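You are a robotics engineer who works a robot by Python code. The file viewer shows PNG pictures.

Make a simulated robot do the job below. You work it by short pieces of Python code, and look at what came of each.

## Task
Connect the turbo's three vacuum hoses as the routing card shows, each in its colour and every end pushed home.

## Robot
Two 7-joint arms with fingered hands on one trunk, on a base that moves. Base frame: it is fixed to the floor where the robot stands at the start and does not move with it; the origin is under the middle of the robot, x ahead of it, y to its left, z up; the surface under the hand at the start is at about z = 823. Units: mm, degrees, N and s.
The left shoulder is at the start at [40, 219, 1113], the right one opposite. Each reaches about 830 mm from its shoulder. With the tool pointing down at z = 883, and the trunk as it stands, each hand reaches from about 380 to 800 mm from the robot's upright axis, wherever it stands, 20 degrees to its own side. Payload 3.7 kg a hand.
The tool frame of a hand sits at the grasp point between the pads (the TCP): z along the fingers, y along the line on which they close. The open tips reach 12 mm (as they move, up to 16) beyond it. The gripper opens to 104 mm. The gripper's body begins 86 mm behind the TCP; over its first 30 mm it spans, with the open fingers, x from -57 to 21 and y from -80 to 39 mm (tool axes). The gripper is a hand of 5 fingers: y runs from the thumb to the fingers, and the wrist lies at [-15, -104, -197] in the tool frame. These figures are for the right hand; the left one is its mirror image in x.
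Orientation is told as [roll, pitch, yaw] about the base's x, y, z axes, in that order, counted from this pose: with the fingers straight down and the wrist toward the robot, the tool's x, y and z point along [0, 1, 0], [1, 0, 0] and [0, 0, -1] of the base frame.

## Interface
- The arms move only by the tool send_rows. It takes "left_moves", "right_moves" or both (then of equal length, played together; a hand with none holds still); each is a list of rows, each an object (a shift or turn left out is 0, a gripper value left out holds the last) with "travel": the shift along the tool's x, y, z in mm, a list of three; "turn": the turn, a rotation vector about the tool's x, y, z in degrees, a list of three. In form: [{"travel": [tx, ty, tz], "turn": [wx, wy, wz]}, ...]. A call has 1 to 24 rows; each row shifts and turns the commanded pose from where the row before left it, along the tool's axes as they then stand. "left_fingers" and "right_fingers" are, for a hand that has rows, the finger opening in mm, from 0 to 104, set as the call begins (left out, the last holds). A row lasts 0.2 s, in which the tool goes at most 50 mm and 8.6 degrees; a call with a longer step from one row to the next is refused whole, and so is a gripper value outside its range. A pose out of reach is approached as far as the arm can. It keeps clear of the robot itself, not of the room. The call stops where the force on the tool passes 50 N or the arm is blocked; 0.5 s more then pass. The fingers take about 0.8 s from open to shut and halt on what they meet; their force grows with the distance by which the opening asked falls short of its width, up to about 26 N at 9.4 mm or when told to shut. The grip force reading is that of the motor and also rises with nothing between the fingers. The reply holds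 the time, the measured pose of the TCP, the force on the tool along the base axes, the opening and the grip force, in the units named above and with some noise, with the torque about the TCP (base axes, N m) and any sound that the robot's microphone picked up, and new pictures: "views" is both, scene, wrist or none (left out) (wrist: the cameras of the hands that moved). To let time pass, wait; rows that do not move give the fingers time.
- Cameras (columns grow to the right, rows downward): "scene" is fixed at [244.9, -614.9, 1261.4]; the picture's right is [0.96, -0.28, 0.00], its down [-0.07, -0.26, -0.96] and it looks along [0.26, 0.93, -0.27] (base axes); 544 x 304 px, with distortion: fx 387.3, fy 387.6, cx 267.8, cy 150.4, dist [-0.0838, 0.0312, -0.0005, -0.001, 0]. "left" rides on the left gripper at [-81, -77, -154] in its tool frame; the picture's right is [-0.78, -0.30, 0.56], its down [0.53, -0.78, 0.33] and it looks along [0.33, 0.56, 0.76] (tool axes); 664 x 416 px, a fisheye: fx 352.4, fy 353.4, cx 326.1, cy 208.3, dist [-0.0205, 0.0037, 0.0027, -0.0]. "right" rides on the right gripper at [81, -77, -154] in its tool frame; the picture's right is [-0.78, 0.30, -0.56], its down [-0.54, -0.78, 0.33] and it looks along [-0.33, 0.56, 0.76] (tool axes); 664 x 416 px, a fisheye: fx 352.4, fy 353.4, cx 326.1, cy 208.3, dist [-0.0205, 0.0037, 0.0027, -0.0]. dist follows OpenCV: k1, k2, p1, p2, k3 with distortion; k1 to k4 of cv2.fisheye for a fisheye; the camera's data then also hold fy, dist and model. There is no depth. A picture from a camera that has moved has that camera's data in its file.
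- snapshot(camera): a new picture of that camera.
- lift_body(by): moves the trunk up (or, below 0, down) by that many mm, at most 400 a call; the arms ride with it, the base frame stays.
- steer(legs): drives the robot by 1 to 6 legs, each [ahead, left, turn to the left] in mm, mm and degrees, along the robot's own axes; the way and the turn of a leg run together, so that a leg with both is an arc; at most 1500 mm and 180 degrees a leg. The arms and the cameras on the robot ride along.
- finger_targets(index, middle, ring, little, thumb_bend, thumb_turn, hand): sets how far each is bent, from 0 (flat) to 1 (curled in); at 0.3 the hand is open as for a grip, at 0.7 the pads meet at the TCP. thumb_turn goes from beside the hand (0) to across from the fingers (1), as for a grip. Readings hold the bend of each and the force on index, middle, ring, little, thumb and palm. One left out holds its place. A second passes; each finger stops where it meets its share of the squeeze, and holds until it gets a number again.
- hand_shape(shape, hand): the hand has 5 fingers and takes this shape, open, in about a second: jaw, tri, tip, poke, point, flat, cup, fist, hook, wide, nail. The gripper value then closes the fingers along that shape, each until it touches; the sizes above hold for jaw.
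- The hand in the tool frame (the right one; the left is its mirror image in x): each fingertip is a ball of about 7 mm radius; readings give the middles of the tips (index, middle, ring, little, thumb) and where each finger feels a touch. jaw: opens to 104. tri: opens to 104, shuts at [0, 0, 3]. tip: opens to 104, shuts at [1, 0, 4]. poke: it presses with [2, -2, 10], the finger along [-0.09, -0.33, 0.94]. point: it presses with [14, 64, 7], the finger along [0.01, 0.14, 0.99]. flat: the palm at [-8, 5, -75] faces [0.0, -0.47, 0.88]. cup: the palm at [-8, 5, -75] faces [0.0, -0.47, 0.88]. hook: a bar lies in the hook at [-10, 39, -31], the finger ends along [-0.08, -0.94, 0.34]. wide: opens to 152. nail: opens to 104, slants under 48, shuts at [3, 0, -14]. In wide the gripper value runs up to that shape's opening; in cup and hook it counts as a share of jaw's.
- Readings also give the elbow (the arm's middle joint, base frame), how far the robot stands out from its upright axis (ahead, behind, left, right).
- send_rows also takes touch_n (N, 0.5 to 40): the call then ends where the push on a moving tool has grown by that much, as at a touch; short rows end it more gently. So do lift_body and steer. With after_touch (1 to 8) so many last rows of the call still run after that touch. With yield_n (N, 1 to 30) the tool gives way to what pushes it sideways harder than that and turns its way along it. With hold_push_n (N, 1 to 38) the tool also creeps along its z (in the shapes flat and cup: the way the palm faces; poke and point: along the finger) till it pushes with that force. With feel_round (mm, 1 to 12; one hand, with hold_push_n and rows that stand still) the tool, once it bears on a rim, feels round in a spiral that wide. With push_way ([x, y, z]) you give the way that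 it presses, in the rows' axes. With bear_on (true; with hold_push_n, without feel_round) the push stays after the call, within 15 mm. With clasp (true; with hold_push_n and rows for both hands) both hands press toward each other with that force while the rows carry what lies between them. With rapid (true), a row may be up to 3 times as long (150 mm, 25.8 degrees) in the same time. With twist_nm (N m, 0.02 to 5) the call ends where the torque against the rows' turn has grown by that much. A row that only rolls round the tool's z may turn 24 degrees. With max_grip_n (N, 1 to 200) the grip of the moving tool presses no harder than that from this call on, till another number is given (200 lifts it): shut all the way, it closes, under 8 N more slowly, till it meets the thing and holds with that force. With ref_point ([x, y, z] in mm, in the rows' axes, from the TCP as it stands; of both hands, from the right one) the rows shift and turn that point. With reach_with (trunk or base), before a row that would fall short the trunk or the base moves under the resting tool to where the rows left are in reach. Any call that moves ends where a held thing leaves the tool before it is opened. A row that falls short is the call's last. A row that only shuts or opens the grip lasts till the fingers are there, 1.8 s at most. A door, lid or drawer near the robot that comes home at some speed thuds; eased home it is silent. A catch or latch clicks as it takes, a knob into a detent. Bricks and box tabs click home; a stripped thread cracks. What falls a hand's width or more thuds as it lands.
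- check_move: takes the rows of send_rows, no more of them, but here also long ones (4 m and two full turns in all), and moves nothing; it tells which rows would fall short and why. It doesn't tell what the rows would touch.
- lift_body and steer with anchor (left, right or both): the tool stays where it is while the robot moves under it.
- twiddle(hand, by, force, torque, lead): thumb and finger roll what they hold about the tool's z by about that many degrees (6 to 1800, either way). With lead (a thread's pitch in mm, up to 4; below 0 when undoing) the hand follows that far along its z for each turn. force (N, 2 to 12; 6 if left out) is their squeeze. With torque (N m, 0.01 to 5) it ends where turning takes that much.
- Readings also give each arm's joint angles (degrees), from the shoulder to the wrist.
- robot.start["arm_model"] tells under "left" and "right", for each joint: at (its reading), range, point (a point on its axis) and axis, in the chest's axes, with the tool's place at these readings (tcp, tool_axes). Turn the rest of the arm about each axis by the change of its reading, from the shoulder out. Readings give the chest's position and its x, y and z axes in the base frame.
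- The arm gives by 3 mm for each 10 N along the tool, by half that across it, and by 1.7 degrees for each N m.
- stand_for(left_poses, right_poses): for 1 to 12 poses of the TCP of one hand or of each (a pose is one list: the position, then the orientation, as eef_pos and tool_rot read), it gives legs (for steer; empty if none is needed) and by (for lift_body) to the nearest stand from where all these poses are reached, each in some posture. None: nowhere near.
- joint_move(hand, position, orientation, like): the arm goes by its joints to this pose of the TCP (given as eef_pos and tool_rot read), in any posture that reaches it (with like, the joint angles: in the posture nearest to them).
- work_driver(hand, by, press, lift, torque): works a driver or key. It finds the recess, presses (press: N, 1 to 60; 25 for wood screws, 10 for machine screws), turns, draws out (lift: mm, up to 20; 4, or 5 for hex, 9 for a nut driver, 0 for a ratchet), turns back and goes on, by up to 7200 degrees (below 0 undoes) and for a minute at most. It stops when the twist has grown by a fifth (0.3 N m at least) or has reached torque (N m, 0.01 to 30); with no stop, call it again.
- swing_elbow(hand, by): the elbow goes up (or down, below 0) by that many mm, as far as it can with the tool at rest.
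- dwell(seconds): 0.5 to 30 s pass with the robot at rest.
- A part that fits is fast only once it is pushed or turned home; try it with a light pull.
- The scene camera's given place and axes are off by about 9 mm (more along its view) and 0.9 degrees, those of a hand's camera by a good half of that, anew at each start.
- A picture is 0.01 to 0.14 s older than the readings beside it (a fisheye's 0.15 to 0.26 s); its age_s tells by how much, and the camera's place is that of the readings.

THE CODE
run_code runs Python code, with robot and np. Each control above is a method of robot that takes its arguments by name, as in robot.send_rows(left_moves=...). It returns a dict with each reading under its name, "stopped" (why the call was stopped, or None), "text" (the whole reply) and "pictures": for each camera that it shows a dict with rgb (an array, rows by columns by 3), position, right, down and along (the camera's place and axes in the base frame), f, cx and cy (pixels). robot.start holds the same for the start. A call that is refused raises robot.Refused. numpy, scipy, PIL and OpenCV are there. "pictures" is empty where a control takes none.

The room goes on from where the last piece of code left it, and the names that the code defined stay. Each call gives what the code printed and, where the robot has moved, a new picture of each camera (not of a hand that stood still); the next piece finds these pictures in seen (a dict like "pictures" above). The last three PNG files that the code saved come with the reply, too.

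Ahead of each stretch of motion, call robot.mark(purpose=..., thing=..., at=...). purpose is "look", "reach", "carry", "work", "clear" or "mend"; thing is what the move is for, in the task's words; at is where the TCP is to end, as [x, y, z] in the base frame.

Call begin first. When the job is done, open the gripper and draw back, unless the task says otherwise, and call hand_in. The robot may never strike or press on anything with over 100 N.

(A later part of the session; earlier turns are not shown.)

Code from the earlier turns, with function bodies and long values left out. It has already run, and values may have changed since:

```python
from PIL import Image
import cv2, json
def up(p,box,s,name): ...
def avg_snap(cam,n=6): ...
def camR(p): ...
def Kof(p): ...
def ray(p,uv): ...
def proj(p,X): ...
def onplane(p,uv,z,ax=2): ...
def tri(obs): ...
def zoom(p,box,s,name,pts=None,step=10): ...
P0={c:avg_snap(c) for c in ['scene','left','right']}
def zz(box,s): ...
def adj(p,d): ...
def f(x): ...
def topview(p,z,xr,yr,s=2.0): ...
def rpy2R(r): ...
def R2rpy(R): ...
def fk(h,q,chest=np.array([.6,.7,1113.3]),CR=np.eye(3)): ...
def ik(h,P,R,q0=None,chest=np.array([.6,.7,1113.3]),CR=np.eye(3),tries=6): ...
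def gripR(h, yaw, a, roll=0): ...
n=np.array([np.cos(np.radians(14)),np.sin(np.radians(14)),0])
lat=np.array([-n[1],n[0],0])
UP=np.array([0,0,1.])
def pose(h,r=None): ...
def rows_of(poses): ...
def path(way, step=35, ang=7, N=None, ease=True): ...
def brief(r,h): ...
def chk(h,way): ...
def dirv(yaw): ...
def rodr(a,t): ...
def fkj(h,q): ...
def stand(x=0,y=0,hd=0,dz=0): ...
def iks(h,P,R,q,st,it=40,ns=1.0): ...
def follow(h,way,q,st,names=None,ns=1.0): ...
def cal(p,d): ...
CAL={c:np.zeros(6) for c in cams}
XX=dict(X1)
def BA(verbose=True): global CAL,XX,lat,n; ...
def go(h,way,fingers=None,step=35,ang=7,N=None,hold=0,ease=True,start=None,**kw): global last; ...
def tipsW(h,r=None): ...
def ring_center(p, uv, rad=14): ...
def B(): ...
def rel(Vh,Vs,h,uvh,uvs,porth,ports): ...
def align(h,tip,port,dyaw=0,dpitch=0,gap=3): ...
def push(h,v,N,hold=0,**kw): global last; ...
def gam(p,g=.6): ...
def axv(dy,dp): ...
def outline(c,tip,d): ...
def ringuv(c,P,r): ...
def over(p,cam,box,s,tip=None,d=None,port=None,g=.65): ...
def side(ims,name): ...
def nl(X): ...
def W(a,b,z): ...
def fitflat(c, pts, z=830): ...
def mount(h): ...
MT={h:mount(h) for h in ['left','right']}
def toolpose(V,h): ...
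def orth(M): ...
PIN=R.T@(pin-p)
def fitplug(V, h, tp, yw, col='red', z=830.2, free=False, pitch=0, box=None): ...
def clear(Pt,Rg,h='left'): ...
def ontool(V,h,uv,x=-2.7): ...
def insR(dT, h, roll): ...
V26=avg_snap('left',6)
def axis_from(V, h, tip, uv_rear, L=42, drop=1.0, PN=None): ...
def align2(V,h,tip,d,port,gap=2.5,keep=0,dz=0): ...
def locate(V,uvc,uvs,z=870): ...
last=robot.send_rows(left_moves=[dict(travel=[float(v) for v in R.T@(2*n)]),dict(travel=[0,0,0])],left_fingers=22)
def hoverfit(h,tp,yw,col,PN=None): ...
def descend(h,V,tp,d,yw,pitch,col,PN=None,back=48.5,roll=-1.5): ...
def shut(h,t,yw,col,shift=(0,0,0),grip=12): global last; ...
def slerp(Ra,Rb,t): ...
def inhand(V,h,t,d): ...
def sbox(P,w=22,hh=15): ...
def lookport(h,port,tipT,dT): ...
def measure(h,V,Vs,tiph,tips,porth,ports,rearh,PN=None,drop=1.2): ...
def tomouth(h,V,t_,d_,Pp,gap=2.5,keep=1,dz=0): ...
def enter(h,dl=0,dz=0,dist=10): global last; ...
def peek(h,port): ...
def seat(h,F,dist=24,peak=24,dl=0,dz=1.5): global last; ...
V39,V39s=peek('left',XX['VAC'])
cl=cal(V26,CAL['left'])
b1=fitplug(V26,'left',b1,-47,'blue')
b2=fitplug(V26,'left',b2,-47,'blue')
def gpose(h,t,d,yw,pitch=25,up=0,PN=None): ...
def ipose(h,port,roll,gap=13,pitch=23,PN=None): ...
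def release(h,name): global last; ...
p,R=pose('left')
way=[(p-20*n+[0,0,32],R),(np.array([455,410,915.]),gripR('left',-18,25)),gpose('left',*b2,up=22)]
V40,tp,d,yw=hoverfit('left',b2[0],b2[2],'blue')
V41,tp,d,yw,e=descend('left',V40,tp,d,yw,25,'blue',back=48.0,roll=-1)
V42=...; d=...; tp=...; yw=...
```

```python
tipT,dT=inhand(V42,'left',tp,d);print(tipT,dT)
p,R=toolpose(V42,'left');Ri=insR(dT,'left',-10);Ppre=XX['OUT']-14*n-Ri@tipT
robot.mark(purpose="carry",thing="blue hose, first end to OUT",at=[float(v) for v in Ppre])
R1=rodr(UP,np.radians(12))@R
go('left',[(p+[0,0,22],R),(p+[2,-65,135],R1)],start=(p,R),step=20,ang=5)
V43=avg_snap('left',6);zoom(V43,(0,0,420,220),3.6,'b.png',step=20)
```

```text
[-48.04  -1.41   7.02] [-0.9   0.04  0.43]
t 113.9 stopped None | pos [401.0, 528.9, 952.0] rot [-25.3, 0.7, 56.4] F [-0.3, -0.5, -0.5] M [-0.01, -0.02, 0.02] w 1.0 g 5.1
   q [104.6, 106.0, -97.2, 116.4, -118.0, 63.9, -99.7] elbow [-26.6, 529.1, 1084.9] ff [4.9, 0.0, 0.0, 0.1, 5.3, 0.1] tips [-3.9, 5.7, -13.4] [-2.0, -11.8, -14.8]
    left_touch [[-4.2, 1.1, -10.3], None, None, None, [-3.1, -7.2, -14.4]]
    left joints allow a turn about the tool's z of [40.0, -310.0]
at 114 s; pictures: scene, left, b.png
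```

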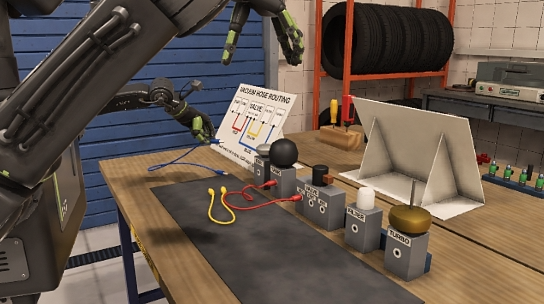

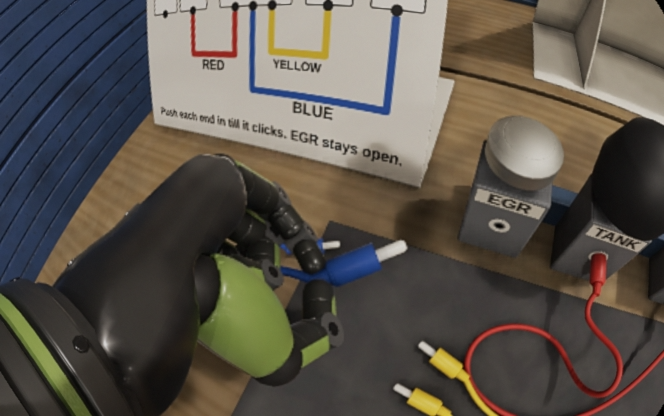

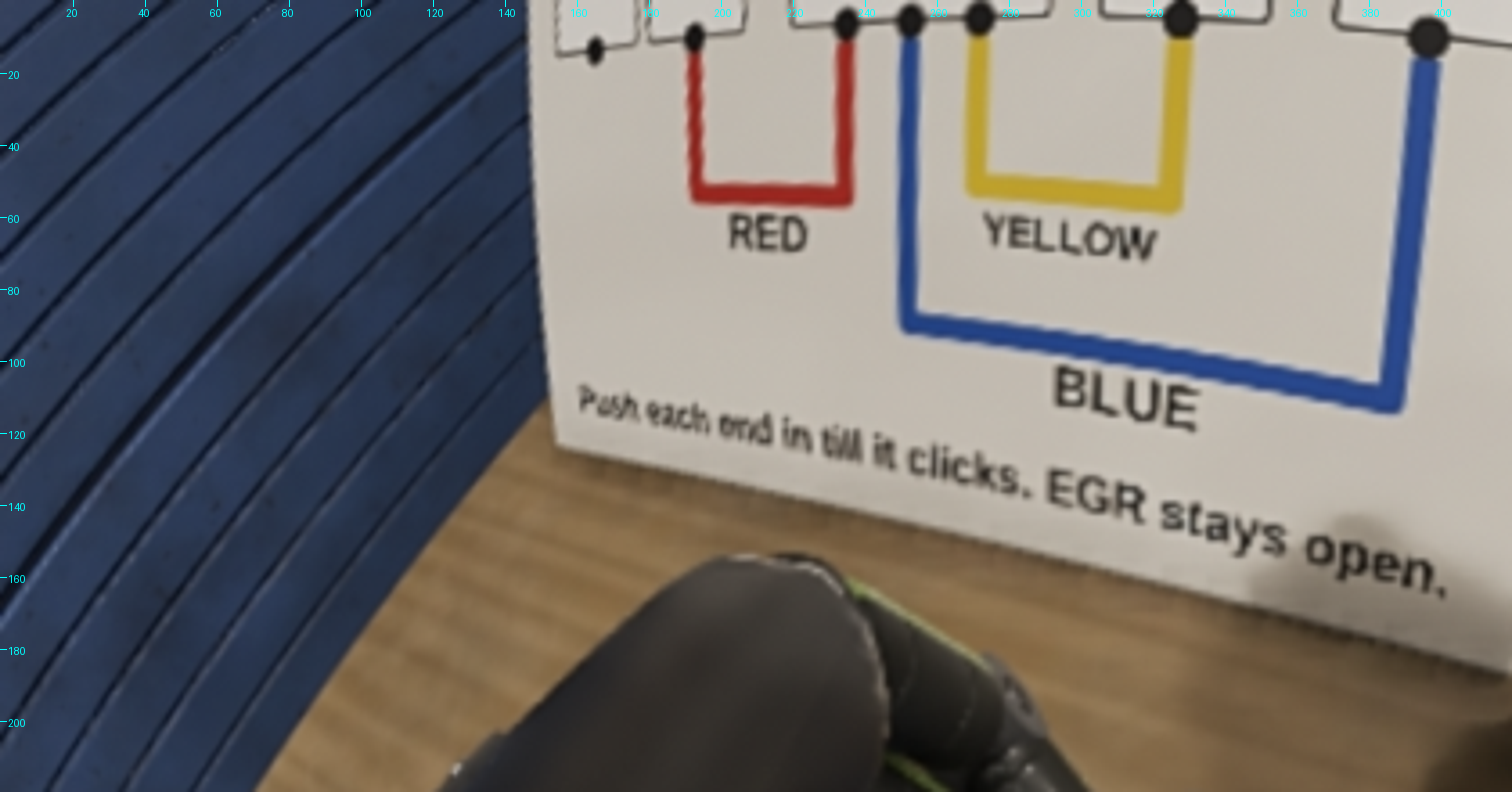

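```python
c43=cal(V43,CAL['left']);cs=cal(P0['scene'],CAL['scene']);sc=zz((205,75),11);a=zz((0,0),3.6)
D1,r1=tri([(c43,np.array(a(911,20))),(cs,np.array(sc(502,476)))]);D2,r2=tri([(c43,np.array(a(908,322))),(cs,np.array(sc(381,742)))]);D3,r3=tri([(c43,np.array(a(1428,36))),(cs,np.array(sc(755,562)))]);D0,r0=tri([(c43,np.array(a(595,50))),(cs,np.array(sc(305,402)))])
print(D1,r1,D2,r2,D3,r3,D0,r0)
upc=(D1-D2)/np.linalg.norm(D1-D2);rc=(D3-D0)/np.linalg.norm(D3-D0)
def camat(h,P,R):
    c=dict(V43 if h=='left' else P0['right']);Rc=R@MT[h][1];c['position']=P+R@MT[h][0];c['right'],c['down'],c['along']=Rc.T;return cal(c,CAL[h])
for P,yw_,ro in [([415,470,985],-28,-5),([415,470,1000],-28,-8),([425,430,990],-20,-8),([425,430,1010],-20,-10),([410,490,990],-32,-8)]:
    print(P,yw_,ro,proj(camat('left',np.array(P,float),gripR('left',yw_,25,ro)),[D1+22*upc,D1+55*upc,D3+55*upc,D0+55*upc]).round().tolist())
def rect(c,s=4):
    us=np.arange(-120,160,1/s);vs=np.arange(110,-110,-1/s);G=np.stack(np.meshgrid(us,vs),-1).reshape(-1,2)
    uv=proj(c,D1+G[:,:1]*rc+G[:,1:]*upc).reshape(len(vs),len(us),2).astype(np.float32);return Image.fromarray(cv2.remap(c['rgb'],uv[...,0],uv[...,1],cv2.INTER_LANCZOS4))
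rect(cal(avg_snap('scene',20),CAL['scene'])).save('a.png')
```

```text
[590.6  783.26 977.47] [array([-0.1,  0.7]), array([ 0.1, -0.2])] [543.86 774.33 887.48] [array([-0.,  0.]), array([ 0., -0.])] [632.67 623.83 977.4 ] [array([-0. ,  0.3]), array([ 0. , -0.1])] [552.   938.31 978.02] [array([-0.,  0.]), array([ 0., -0.])]
[415, 470, 985] -28 -5 [[244.0, -15.0], [246.0, -40.0], [374.0, -35.0], [169.0, -33.0]]
[415, 470, 1000] -28 -8 [[243.0, -17.0], [245.0, -43.0], [375.0, -33.0], [166.0, -39.0]]
[425, 430, 990] -20 -8 [[259.0, -39.0], [263.0, -62.0], [379.0, -48.0], [193.0, -63.0]]
[425, 430, 1010] -20 -10 [[260.0, -35.0], [264.0, -58.0], [380.0, -39.0], [193.0, -62.0]]
[410, 490, 990] -32 -8 [[234.0, -17.0], [235.0, -43.0], [373.0, -39.0], [151.0, -34.0]]
at 114 s; pictures: a.png
```

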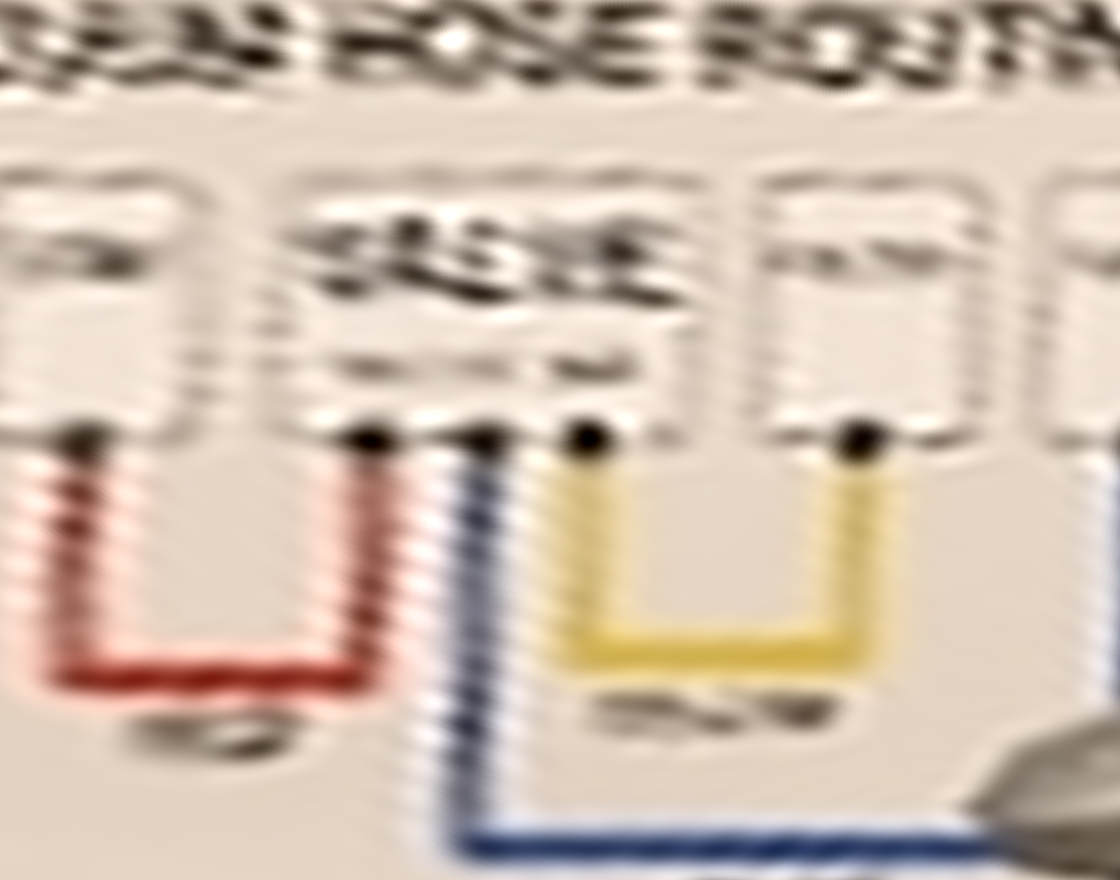

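```python
p,R=toolpose(V43,'left')
Ri=insR(dT,'left',-7);Ppre=XX['OUT']-14*n-Ri@tipT
way=[(np.array([445,350,965.]),slerp(R,Ri,.5)),(Ppre-30*n+[0,0,45],slerp(R,Ri,.93)),(Ppre,Ri)]
chk('left',way)
go('left',way,start=(p,R),step=24,ang=6,hold=2)
V44,V44s,a,b=lookport('left',XX['OUT'],tipT,dT)
```

```text
every row is in reach
left fingertips at the last pose, as now bent (base frame): [[539.0, 198.0, 866.0], [510.0, 187.0, 902.0], [493.0, 181.0, 902.0], [480.0, 178.0, 902.0], [540.0, 180.0, 869.0]]
t 118.4 stopped None | pos [543.5, 191.0, 853.4] rot [-25.4, 6.9, 101.3] F [-0.6, -0.5, -0.3] M [-0.02, 0.01, 0.01] w 0.9 g 5.0
   q [98.6, 23.8, -116.0, 93.6, -109.4, 95.0, 2.1] elbow [335.5, 327.7, 1149.2] ff [4.2, 0.0, 0.0, 0.0, 4.8, 0.0] tips [-3.9, 5.7, -13.4] [-2.0, -11.8, -14.8]
    left_mean force [-0.11, 0.4, -0.32]
    left_touch [[-3.8, 1.4, -11.4], None, None, None, [-1.5, -7.0, -13.6]]
    right_mean force [-0.31, -0.06, 0.49]
    left joints allow a turn about the tool's z of [80.0, -190.0]
(np.int64(304), np.int64(195), np.int64(454), np.int64(305)) (np.int64(281), np.int64(190), np.int64(321), np.int64(220)) tip rel port by kinematics [-14.4    0.44  -1.4 ]
at 118 s; pictures: scene, left, a.png, b.png
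```

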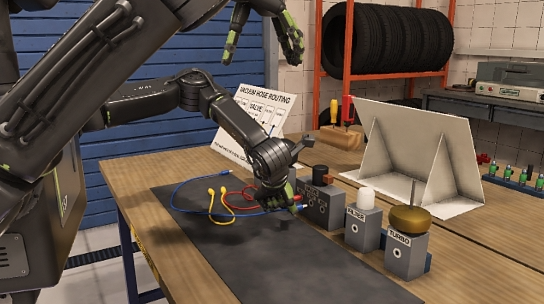

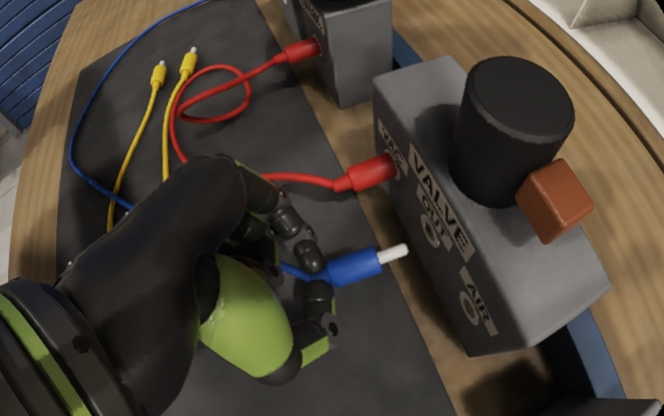

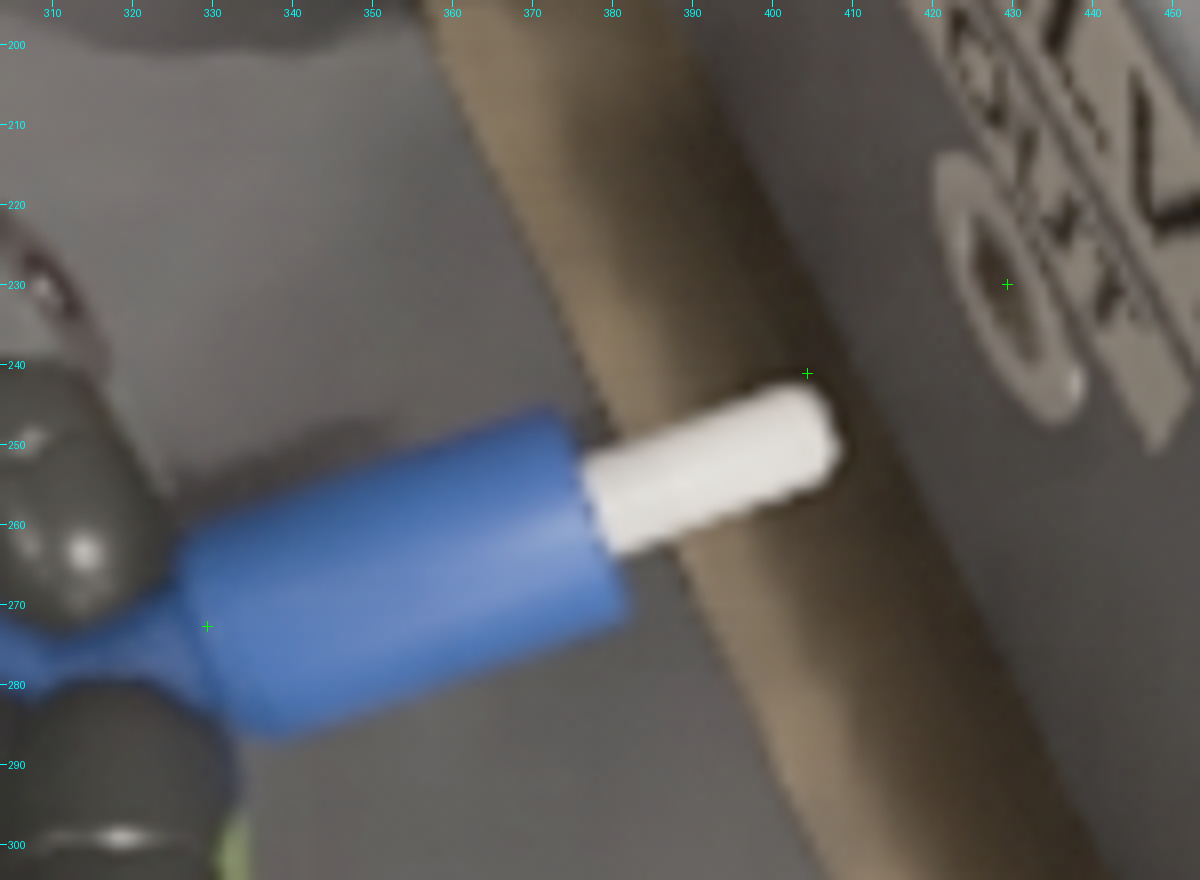

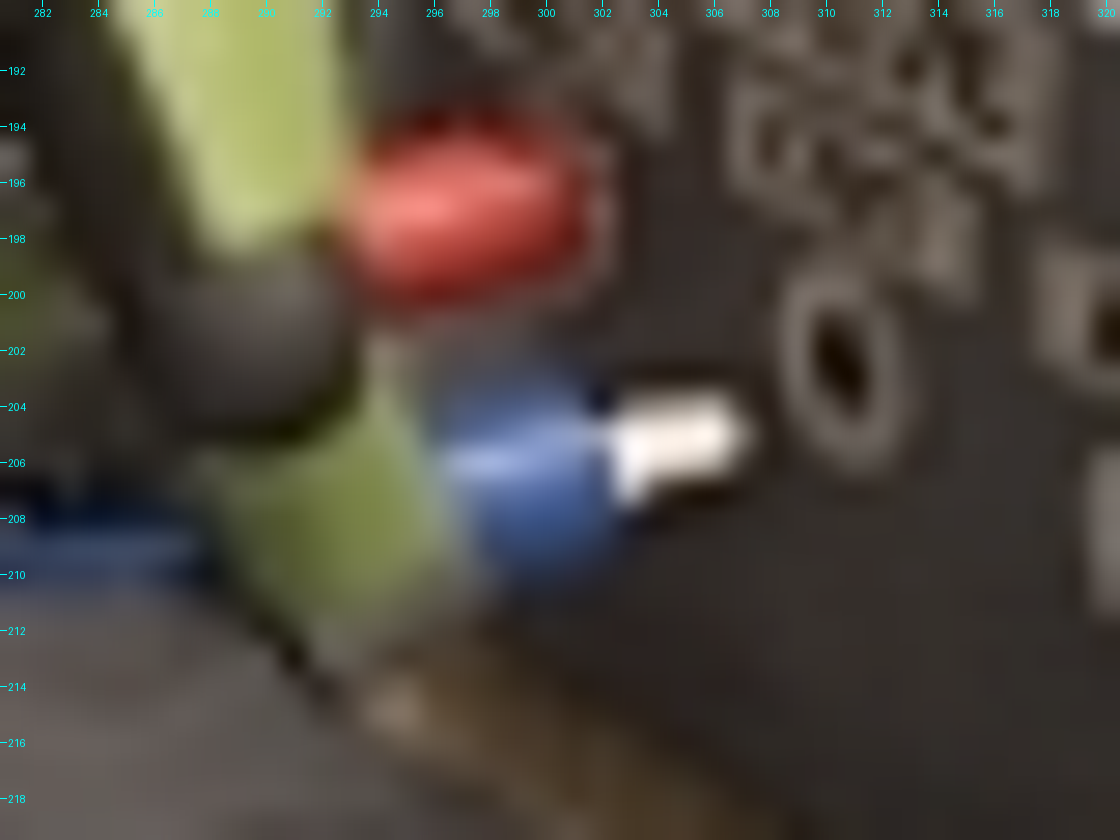

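```python
Pp,t_,d_=measure('left',V44,V44s,a(830,425),b(735,432),a(1008,288),b(843,367),a(213,638))
```

```text
port [602.08 203.66 869.58] [array([0.1, 0. ]), array([-0.,  0.])]
  pt [588.93 197.21 867.67] rel [-14.32  -3.05  -1.91] [array([0.5, 0.1]), array([-0.1, -0. ])]
len 42.4 yaw -4.8 pitch 0.7
at 118 s; pictures: a.png
```

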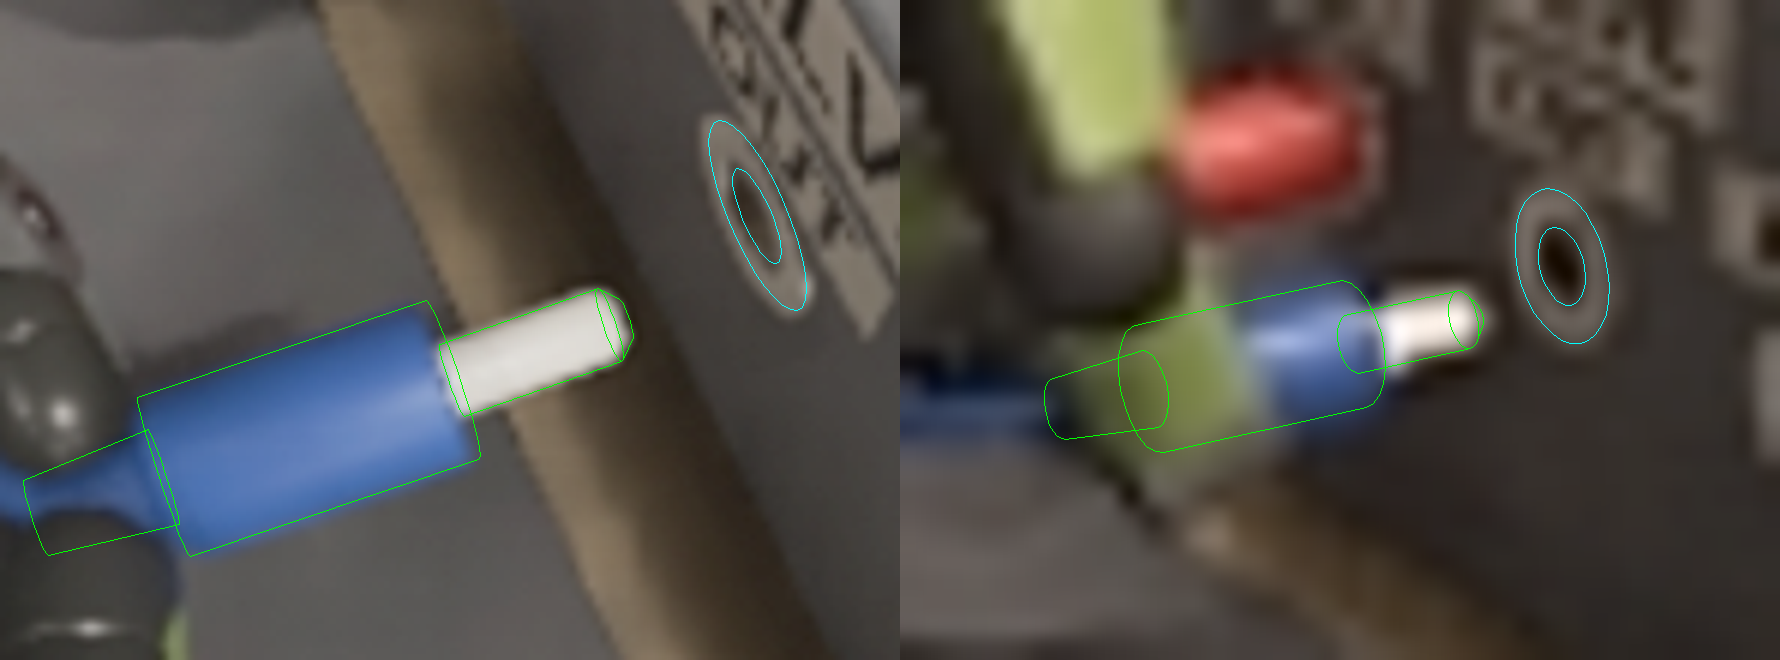

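```python
robot.mark(purpose="work",thing="blue hose end into OUT",at=[float(v) for v in XX['OUT']-32*n+[0,0,-14]])
V45,V45s,a,b,tipT,dT=tomouth('left',V44,t_,d_,Pp-.4*lat,keep=0.5,dz=-.2)
```

```text
t 119.5 stopped None | pos [555.9, 192.8, 856.4] rot [-25.3, 7.1, 106.4] F [-0.1, -0.8, -1.0] M [0.0, 0.02, -0.03] w 0.9 g 5.2
   q [97.9, 21.7, -114.9, 87.7, -106.9, 96.6, 2.6] elbow [339.9, 318.1, 1147.1] ff [4.2, 0.1, 0.1, 0.0, 4.8, 0.0] tips [-3.9, 5.7, -13.4] [-2.0, -11.8, -14.8]
    left_mean force [0.05, -0.37, -0.19]
    left_touch [[-3.8, 1.0, -10.8], None, None, None, [-2.5, -7.3, -13.7]]
    right_mean force [-0.35, 0.3, -0.08]
    left joints allow a turn about the tool's z of [90.0, -180.0]
by camera place [-2.39 -0.14 -0.48]
at 120 s; pictures: scene, left, a.png, b.png
```

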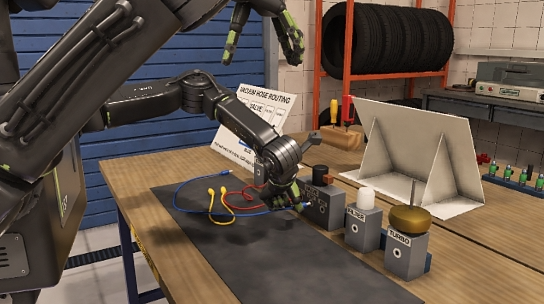

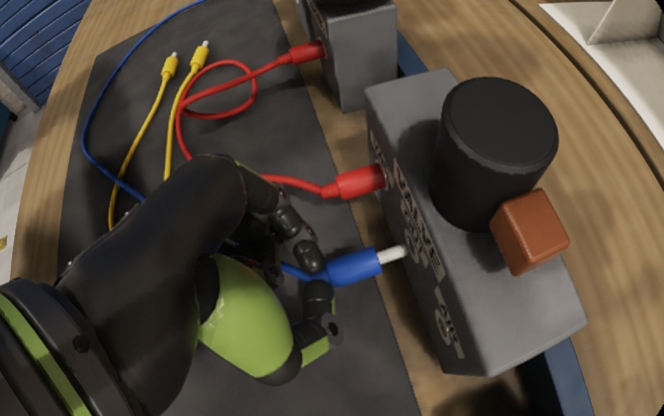

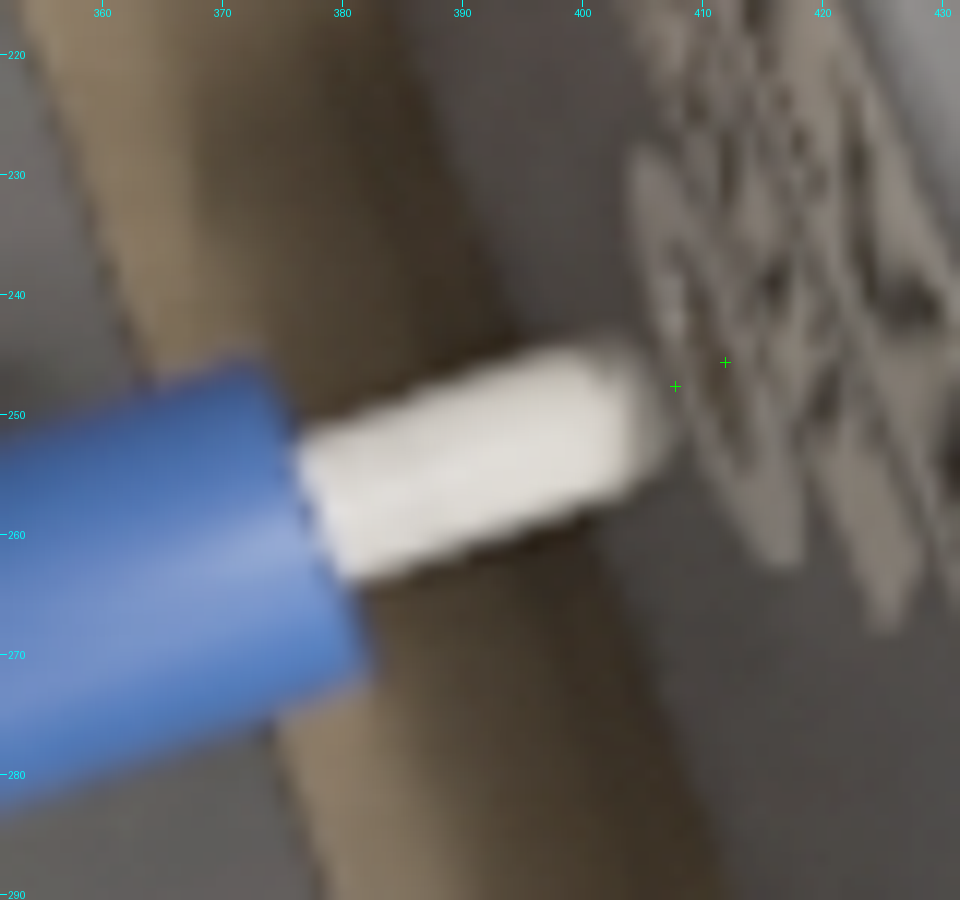

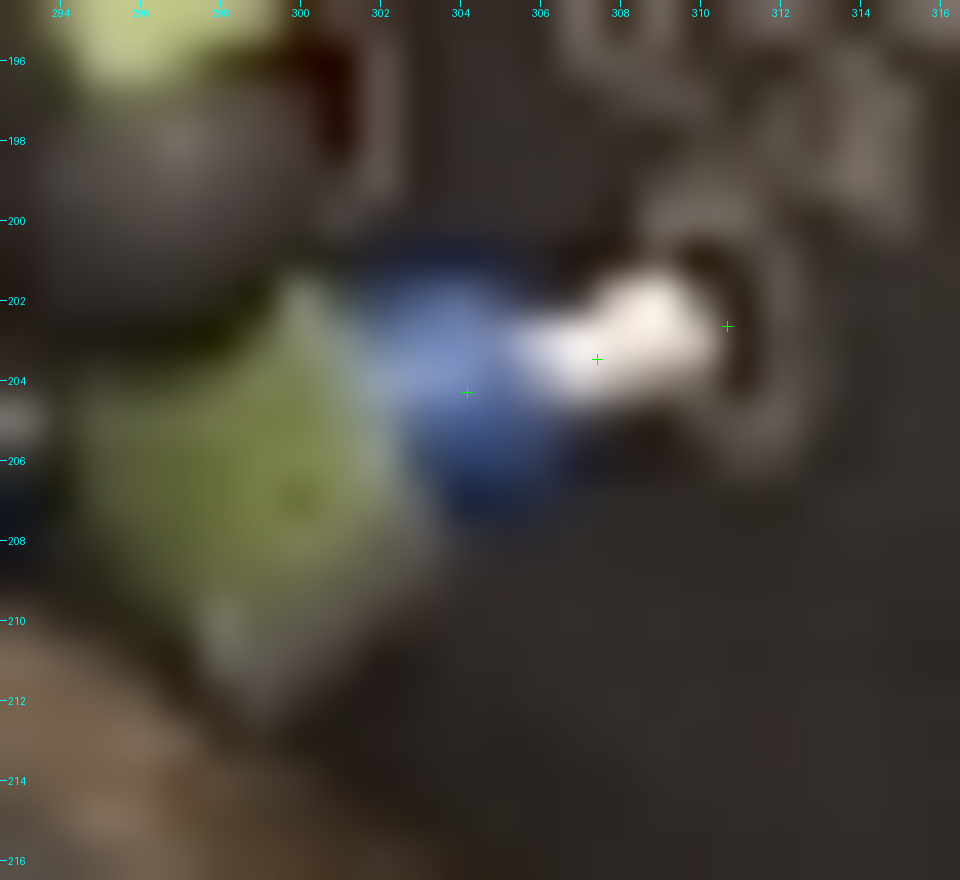

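```python
ok,F=enter('left',0.5,-.5)
if ok and F[0]>-6.5 and abs(F[1])<3 and abs(F[2])<3:
    hd,F=seat('left',F,dist=23,peak=25,dl=.2*F[1],dz=1.2+.2*F[2])
V46,V46s=peek('left',XX['OUT'])
```

```text
t 121.6 stopped None | pos [562.9, 194.1, 855.0] rot [-25.3, 7.1, 106.4] F [-2.5, -0.7, -0.7] M [0.04, -0.05, 0.01] w 1.0 g 9.6
   q [97.5, 21.2, -115.0, 85.6, -107.2, 95.9, 1.1] elbow [341.2, 319.2, 1143.4] ff [6.2, 0.0, 0.1, 0.0, 5.2, 0.0] tips [-3.9, 5.7, -13.4] [-2.0, -11.8, -14.8]
    left_touch [[-5.0, 0.5, -9.3], None, None, None, [-2.3, -6.4, -14.5]]
    left joints allow a turn about the tool's z of [90.0, -180.0]
moved [ 7.11 -0.44 -1.4 ] F [-2.6  -0.07 -0.7 ]
t 124.6 stopped stopped in row 12 (left hand): the force on the tool changed by as much as was asked; the commanded pose now lies on the row's line, as far along as the tool got | pos [573.5, 196.4, 856.1] rot [-24.8, 7.0, 106.4] F [-7.5, -0.1, 0.7] M [-0.01, -0.09, 0.04] w 1.4 g 12.2
   q [97.1, 20.5, -114.9, 82.1, -107.1, 95.2, -1.8] elbow [340.8, 314.6, 1145.1] ff [16.2, 0.0, 0.0, 0.0, 10.4, 0.1] tips [-5.6, 5.5, -13.4] [-2.2, -11.3, -15.8]
    left_touch [[-6.4, 1.4, -10.0], None, None, None, [-4.4, -6.4, -13.0]]
    left joints allow a turn about the tool's z of [90.0, -200.0]
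    heard snap
    stopped in row 12 (left hand) the force on the tool changed by as much as was asked; the commanded pose now lies on the row's line, as far along as the tool got
moved [10.84 -0.35  1.1 ] F [-7.3   1.73  0.7 ]
at 125 s; pictures: scene, left, a.png
```

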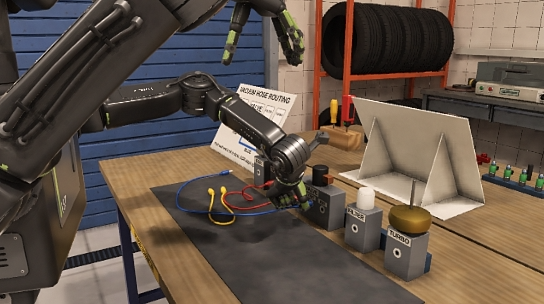

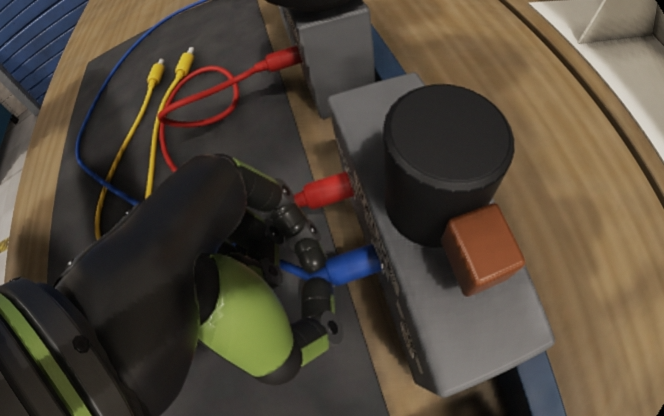

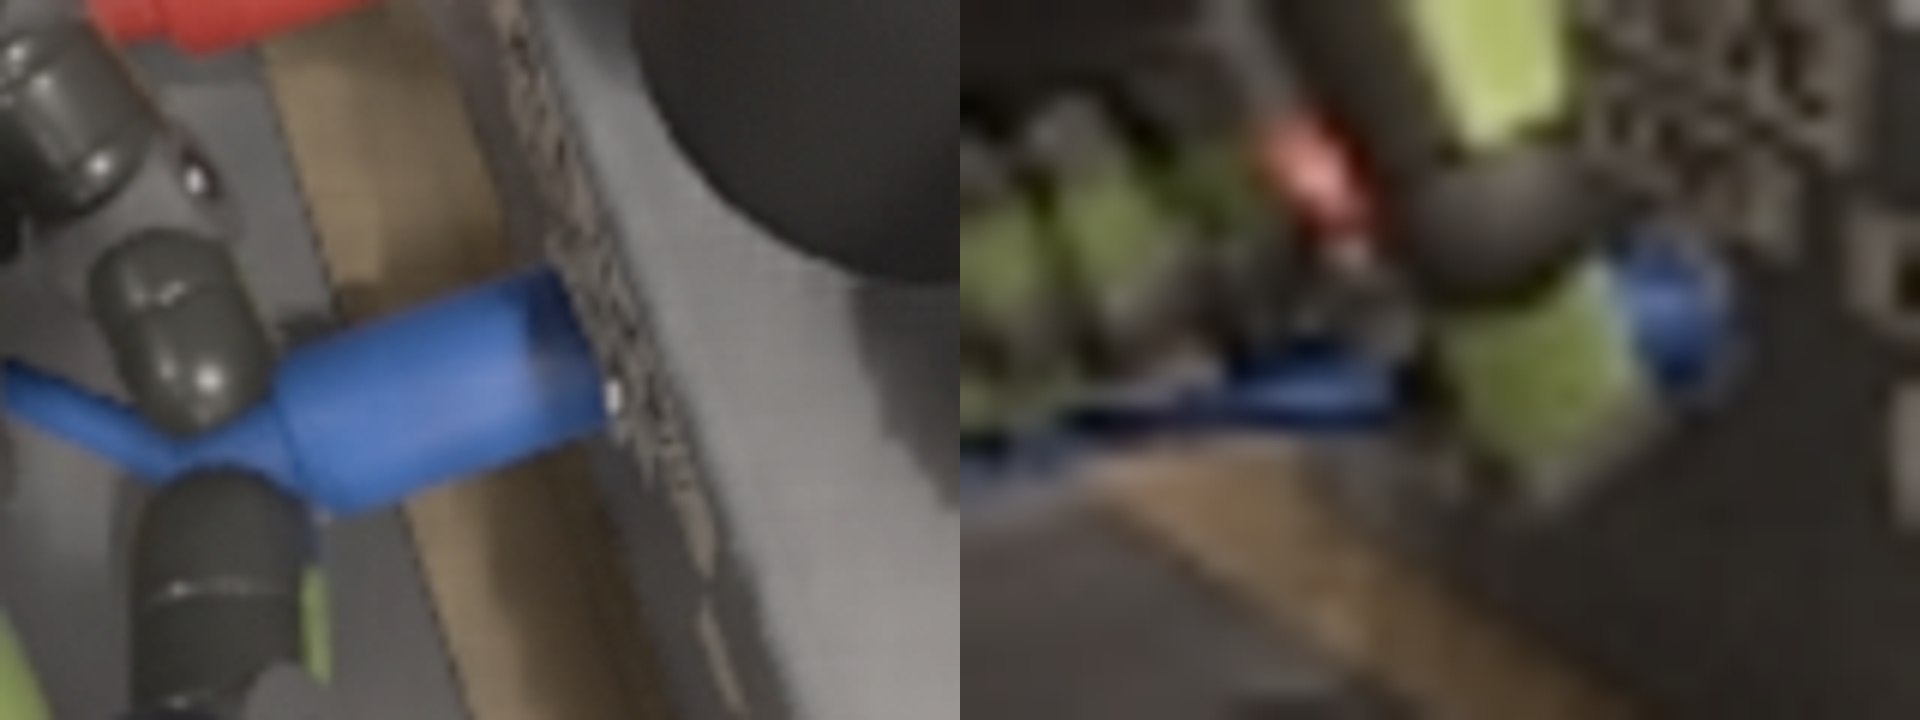

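```python
robot.mark(purpose="work",thing="light pull on blue hose end at OUT",at=[float(v) for v in pose('left')[0]-5*n])
push('left',-6.7*n,4,hold=2)
V47,V47s=peek('left',XX['OUT'])
zoom(V47s,(160,155,320,240),9,'b.png')
topview(cal(V47s,CAL['scene']),828,(200,660),(50,800),2).save('c.png')
```

```text
t 125.8 stopped None | pos [573.2, 196.2, 855.9] rot [-25.2, 7.4, 106.3] F [6.3, 1.6, 0.5] M [0.0, 0.11, -0.01] w 0.0 g 12.0
   q [97.5, 21.2, -114.7, 83.9, -107.4, 95.4, -0.5] elbow [342.5, 315.4, 1143.3] ff [7.3, 0.0, 0.1, 0.1, 9.9, 0.0] tips [-3.2, 5.0, -13.3] [-3.7, -12.0, -15.4]
    left_mean force [6.86, 1.24, 0.65]
    left_touch [[-4.4, 1.1, -11.6], None, None, None, [-3.9, -6.3, -12.7]]
    right_mean force [-0.29, -0.18, -0.47]
    left joints allow a turn about the tool's z of [90.0, -190.0]
   F(n,lat,up) [ 6.96 -0.47  0.65] moved [-0.34 -0.12 -0.2 ]
at 126 s; pictures: scene, a.png, b.png, c.png
```

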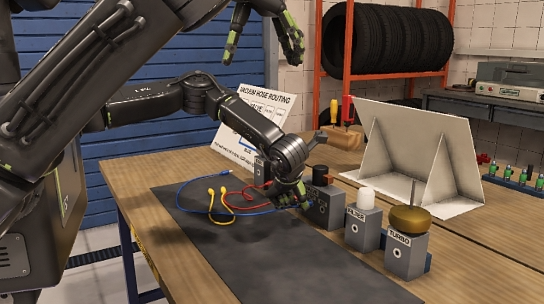

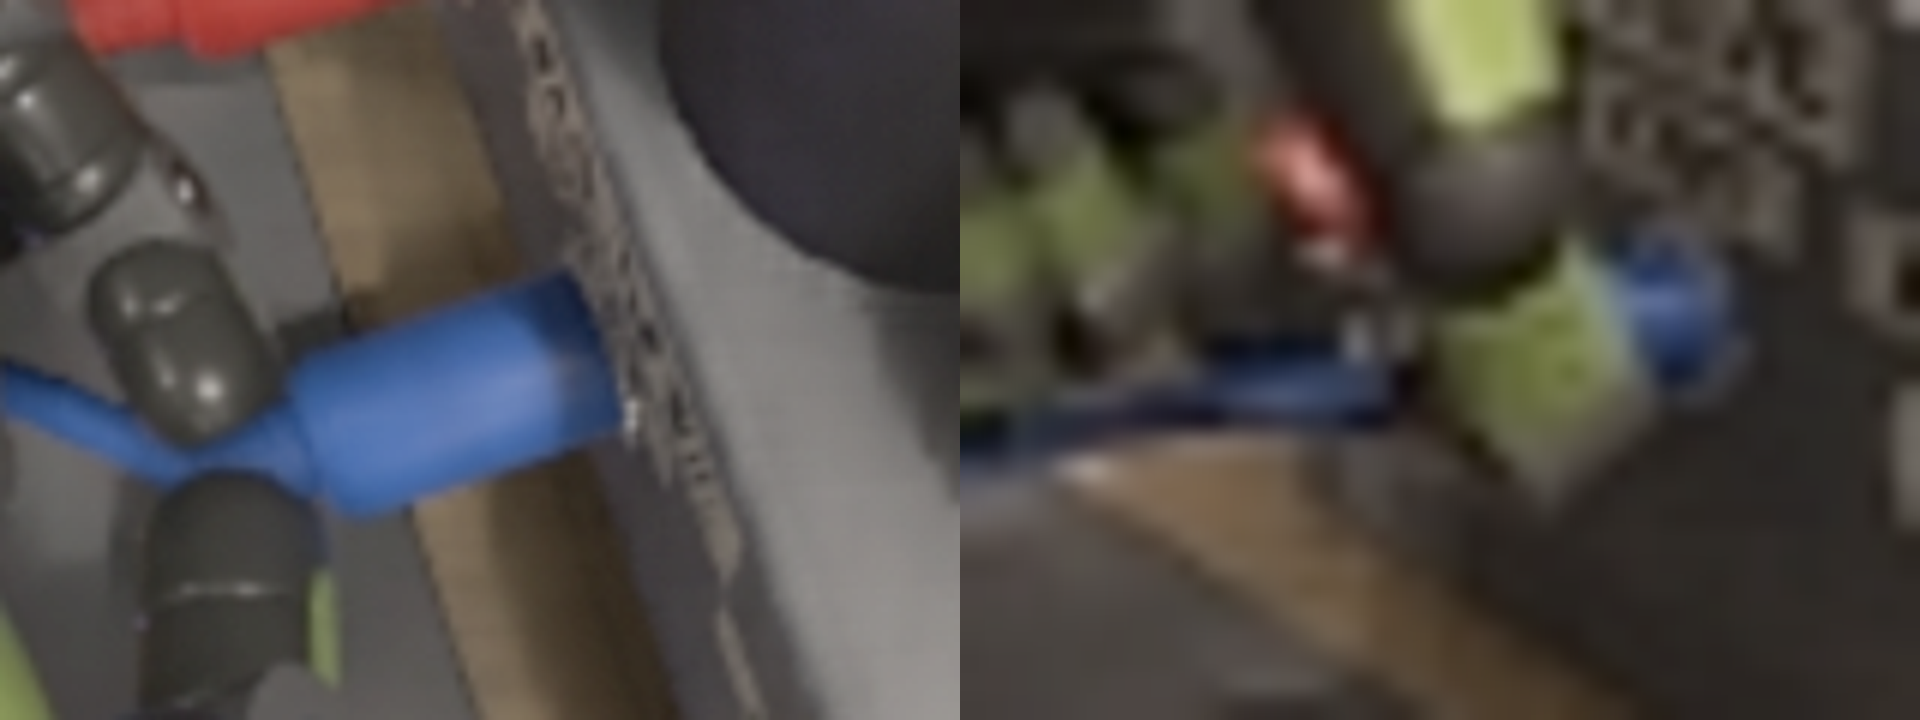

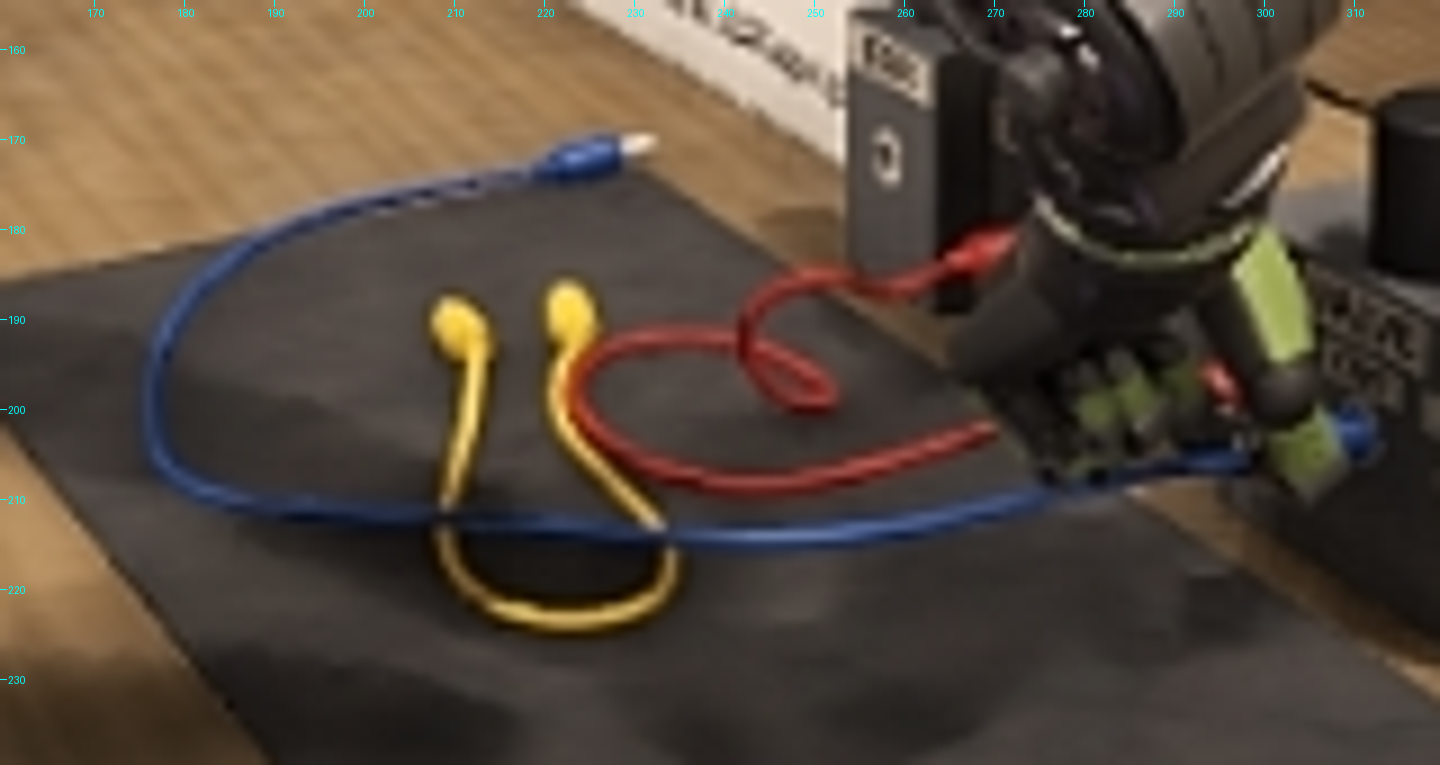

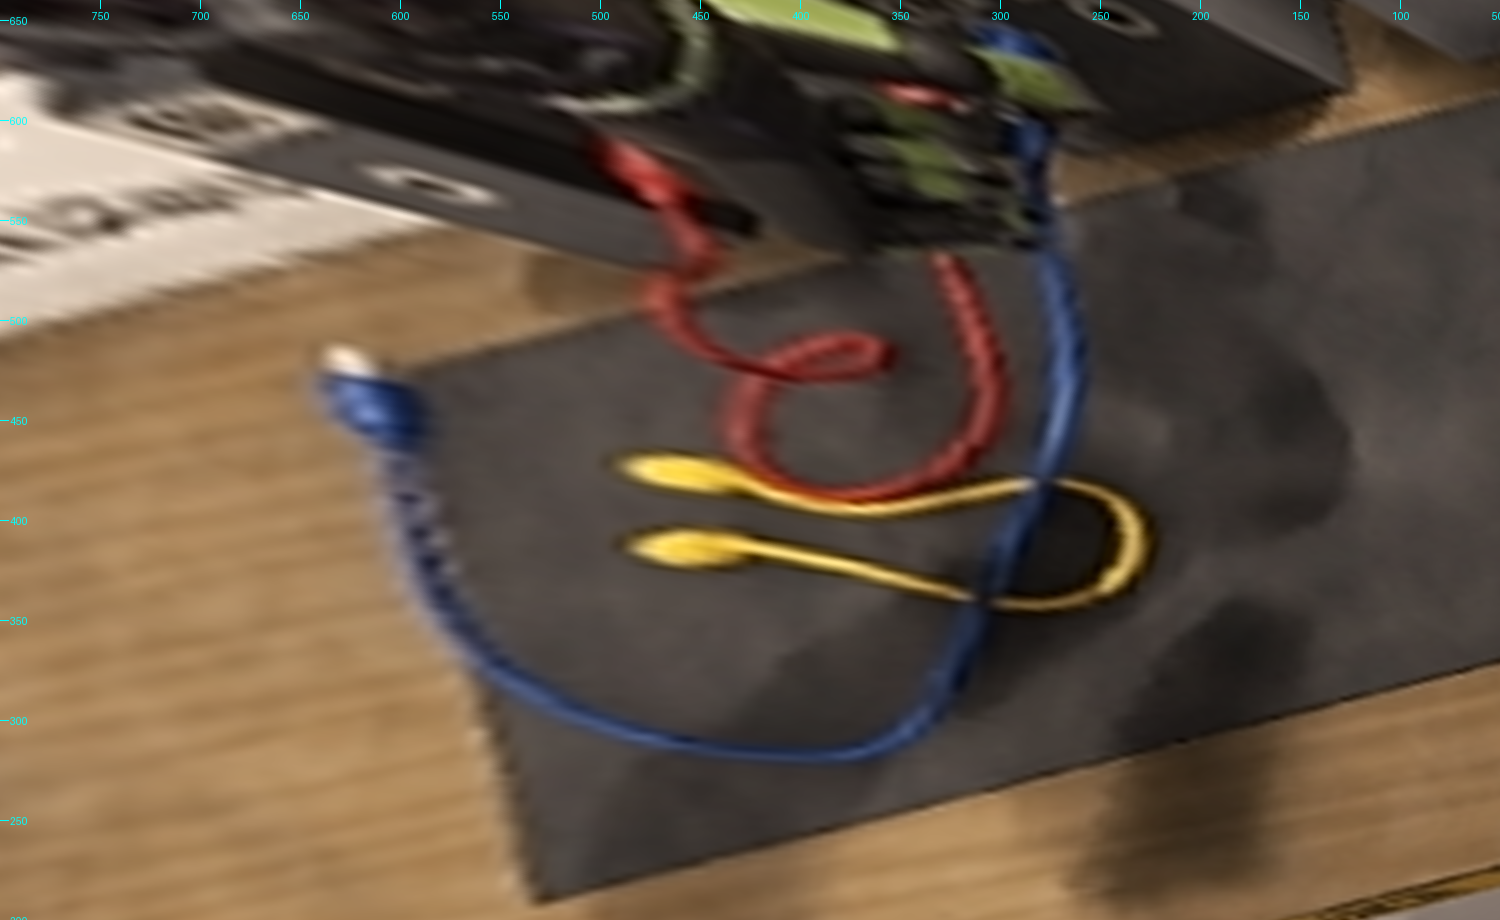

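```python
cs=cal(V47s,CAL['scene']);b=zz((160,155),9)
t0=onplane(cs,b(655,141),830.2);k0=onplane(cs,b(555,165),830.2);print(t0,k0,np.linalg.norm(t0-k0))
b1=fitplug(V47s,'scene',t0,np.degrees(np.arctan2(*(t0-k0)[1::-1])),'blue');print(b1)
p,R=pose('left')
for roll in (-35,-45):
    way=[(p-22*n+[0,0,40],R),(np.array([440,420,930.]),gripR('left',10,27)),gpose('left',*b1,pitch=27,up=18),gpose('left',*b1,pitch=27),(np.array([430,400,980.]),gripR('left',10,27,-15)),(np.array([500,100,960.]),gripR('left',10,27,-30)),ipose('left','TURBO',roll,22,pitch=26),ipose('left','TURBO',roll,-32,pitch=26)]
    chk('left',way)
    follow('left',[(p,R)]+way,last['left_joint angles'],stand())
```

```text
[485.   620.16 830.2 ] [443.44 603.11 830.2 ] 44.918265575105735
(array([484.73, 614.47, 830.2 ]), array([0.97, 0.23, 0.  ]), np.float64(13.044403641882877))
every row is in reach
left fingertips at the last pose, as now bent (base frame): [[650.0, -67.0, 864.0], [615.0, -60.0, 898.0], [599.0, -67.0, 898.0], [587.0, -72.0, 899.0], [651.0, -80.0, 875.0]]
   1 [ 103   22 -116   90 -103   97    1] err 0 margin 18 elbow [ 335  321 1176]
   2 [ 111   70 -117  123 -127  103  -21] err 0 margin 12 elbow [ 159  510 1150]
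   3 [  81   84 -100   98 -141   74  -38] err 0 margin 16 elbow [  92  531 1103]
   4 [  76   83  -99   96 -142   72  -36] err 0 margin 22 elbow [  97  530 1098]
   5 [  92   78  -80  124 -116  106  -28] err 0 margin 9 elbow [ 127  524 1121]
   6 [ 109   29 -104  109  -98   89   14] err 0 margin 9 elbow [ 314  353 1203]
   7 [  90  -11 -104   50 -102   79    4] err 0 margin 12 elbow [ 348  138 1110]
   8 [  86  -20 -101   23 -103   76  -14] err 0 margin 3 elbow [ 331   92 1091]
every row is in reach
left fingertips at the last pose, as now bent (base frame): [[650.0, -67.0, 863.0], [614.0, -56.0, 894.0], [598.0, -62.0, 895.0], [586.0, -67.0, 895.0], [651.0, -79.0, 876.0]]
   1 [ 103   22 -116   90 -103   97    1] err 0 margin 18 elbow [ 335  321 1176]
   2 [ 111   70 -117  123 -127  103  -21] err 0 margin 12 elbow [ 159  510 1150]
   3 [  81   84 -100   98 -141   74  -38] err 0 margin 16 elbow [  92  531 1103]
   4 [  76   83  -99   96 -142   72  -36] err 0 margin 22 elbow [  97  530 1098]
   5 [  92   78  -80  124 -116  106  -28] err 0 margin 9 elbow [ 127  524 1121]
   6 [ 109   29 -104  109  -98   89   14] err 0 margin 9 elbow [ 314  353 1203]
   7 [  89   -3 -102   61 -105   71   11] err 0 margin 20 elbow [ 356  179 1106]
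   8 [  87   -8  -99   42 -103   69   -4] err 0 margin 15 elbow [ 351  152 1093]
at 126 s; pictures: scene
```

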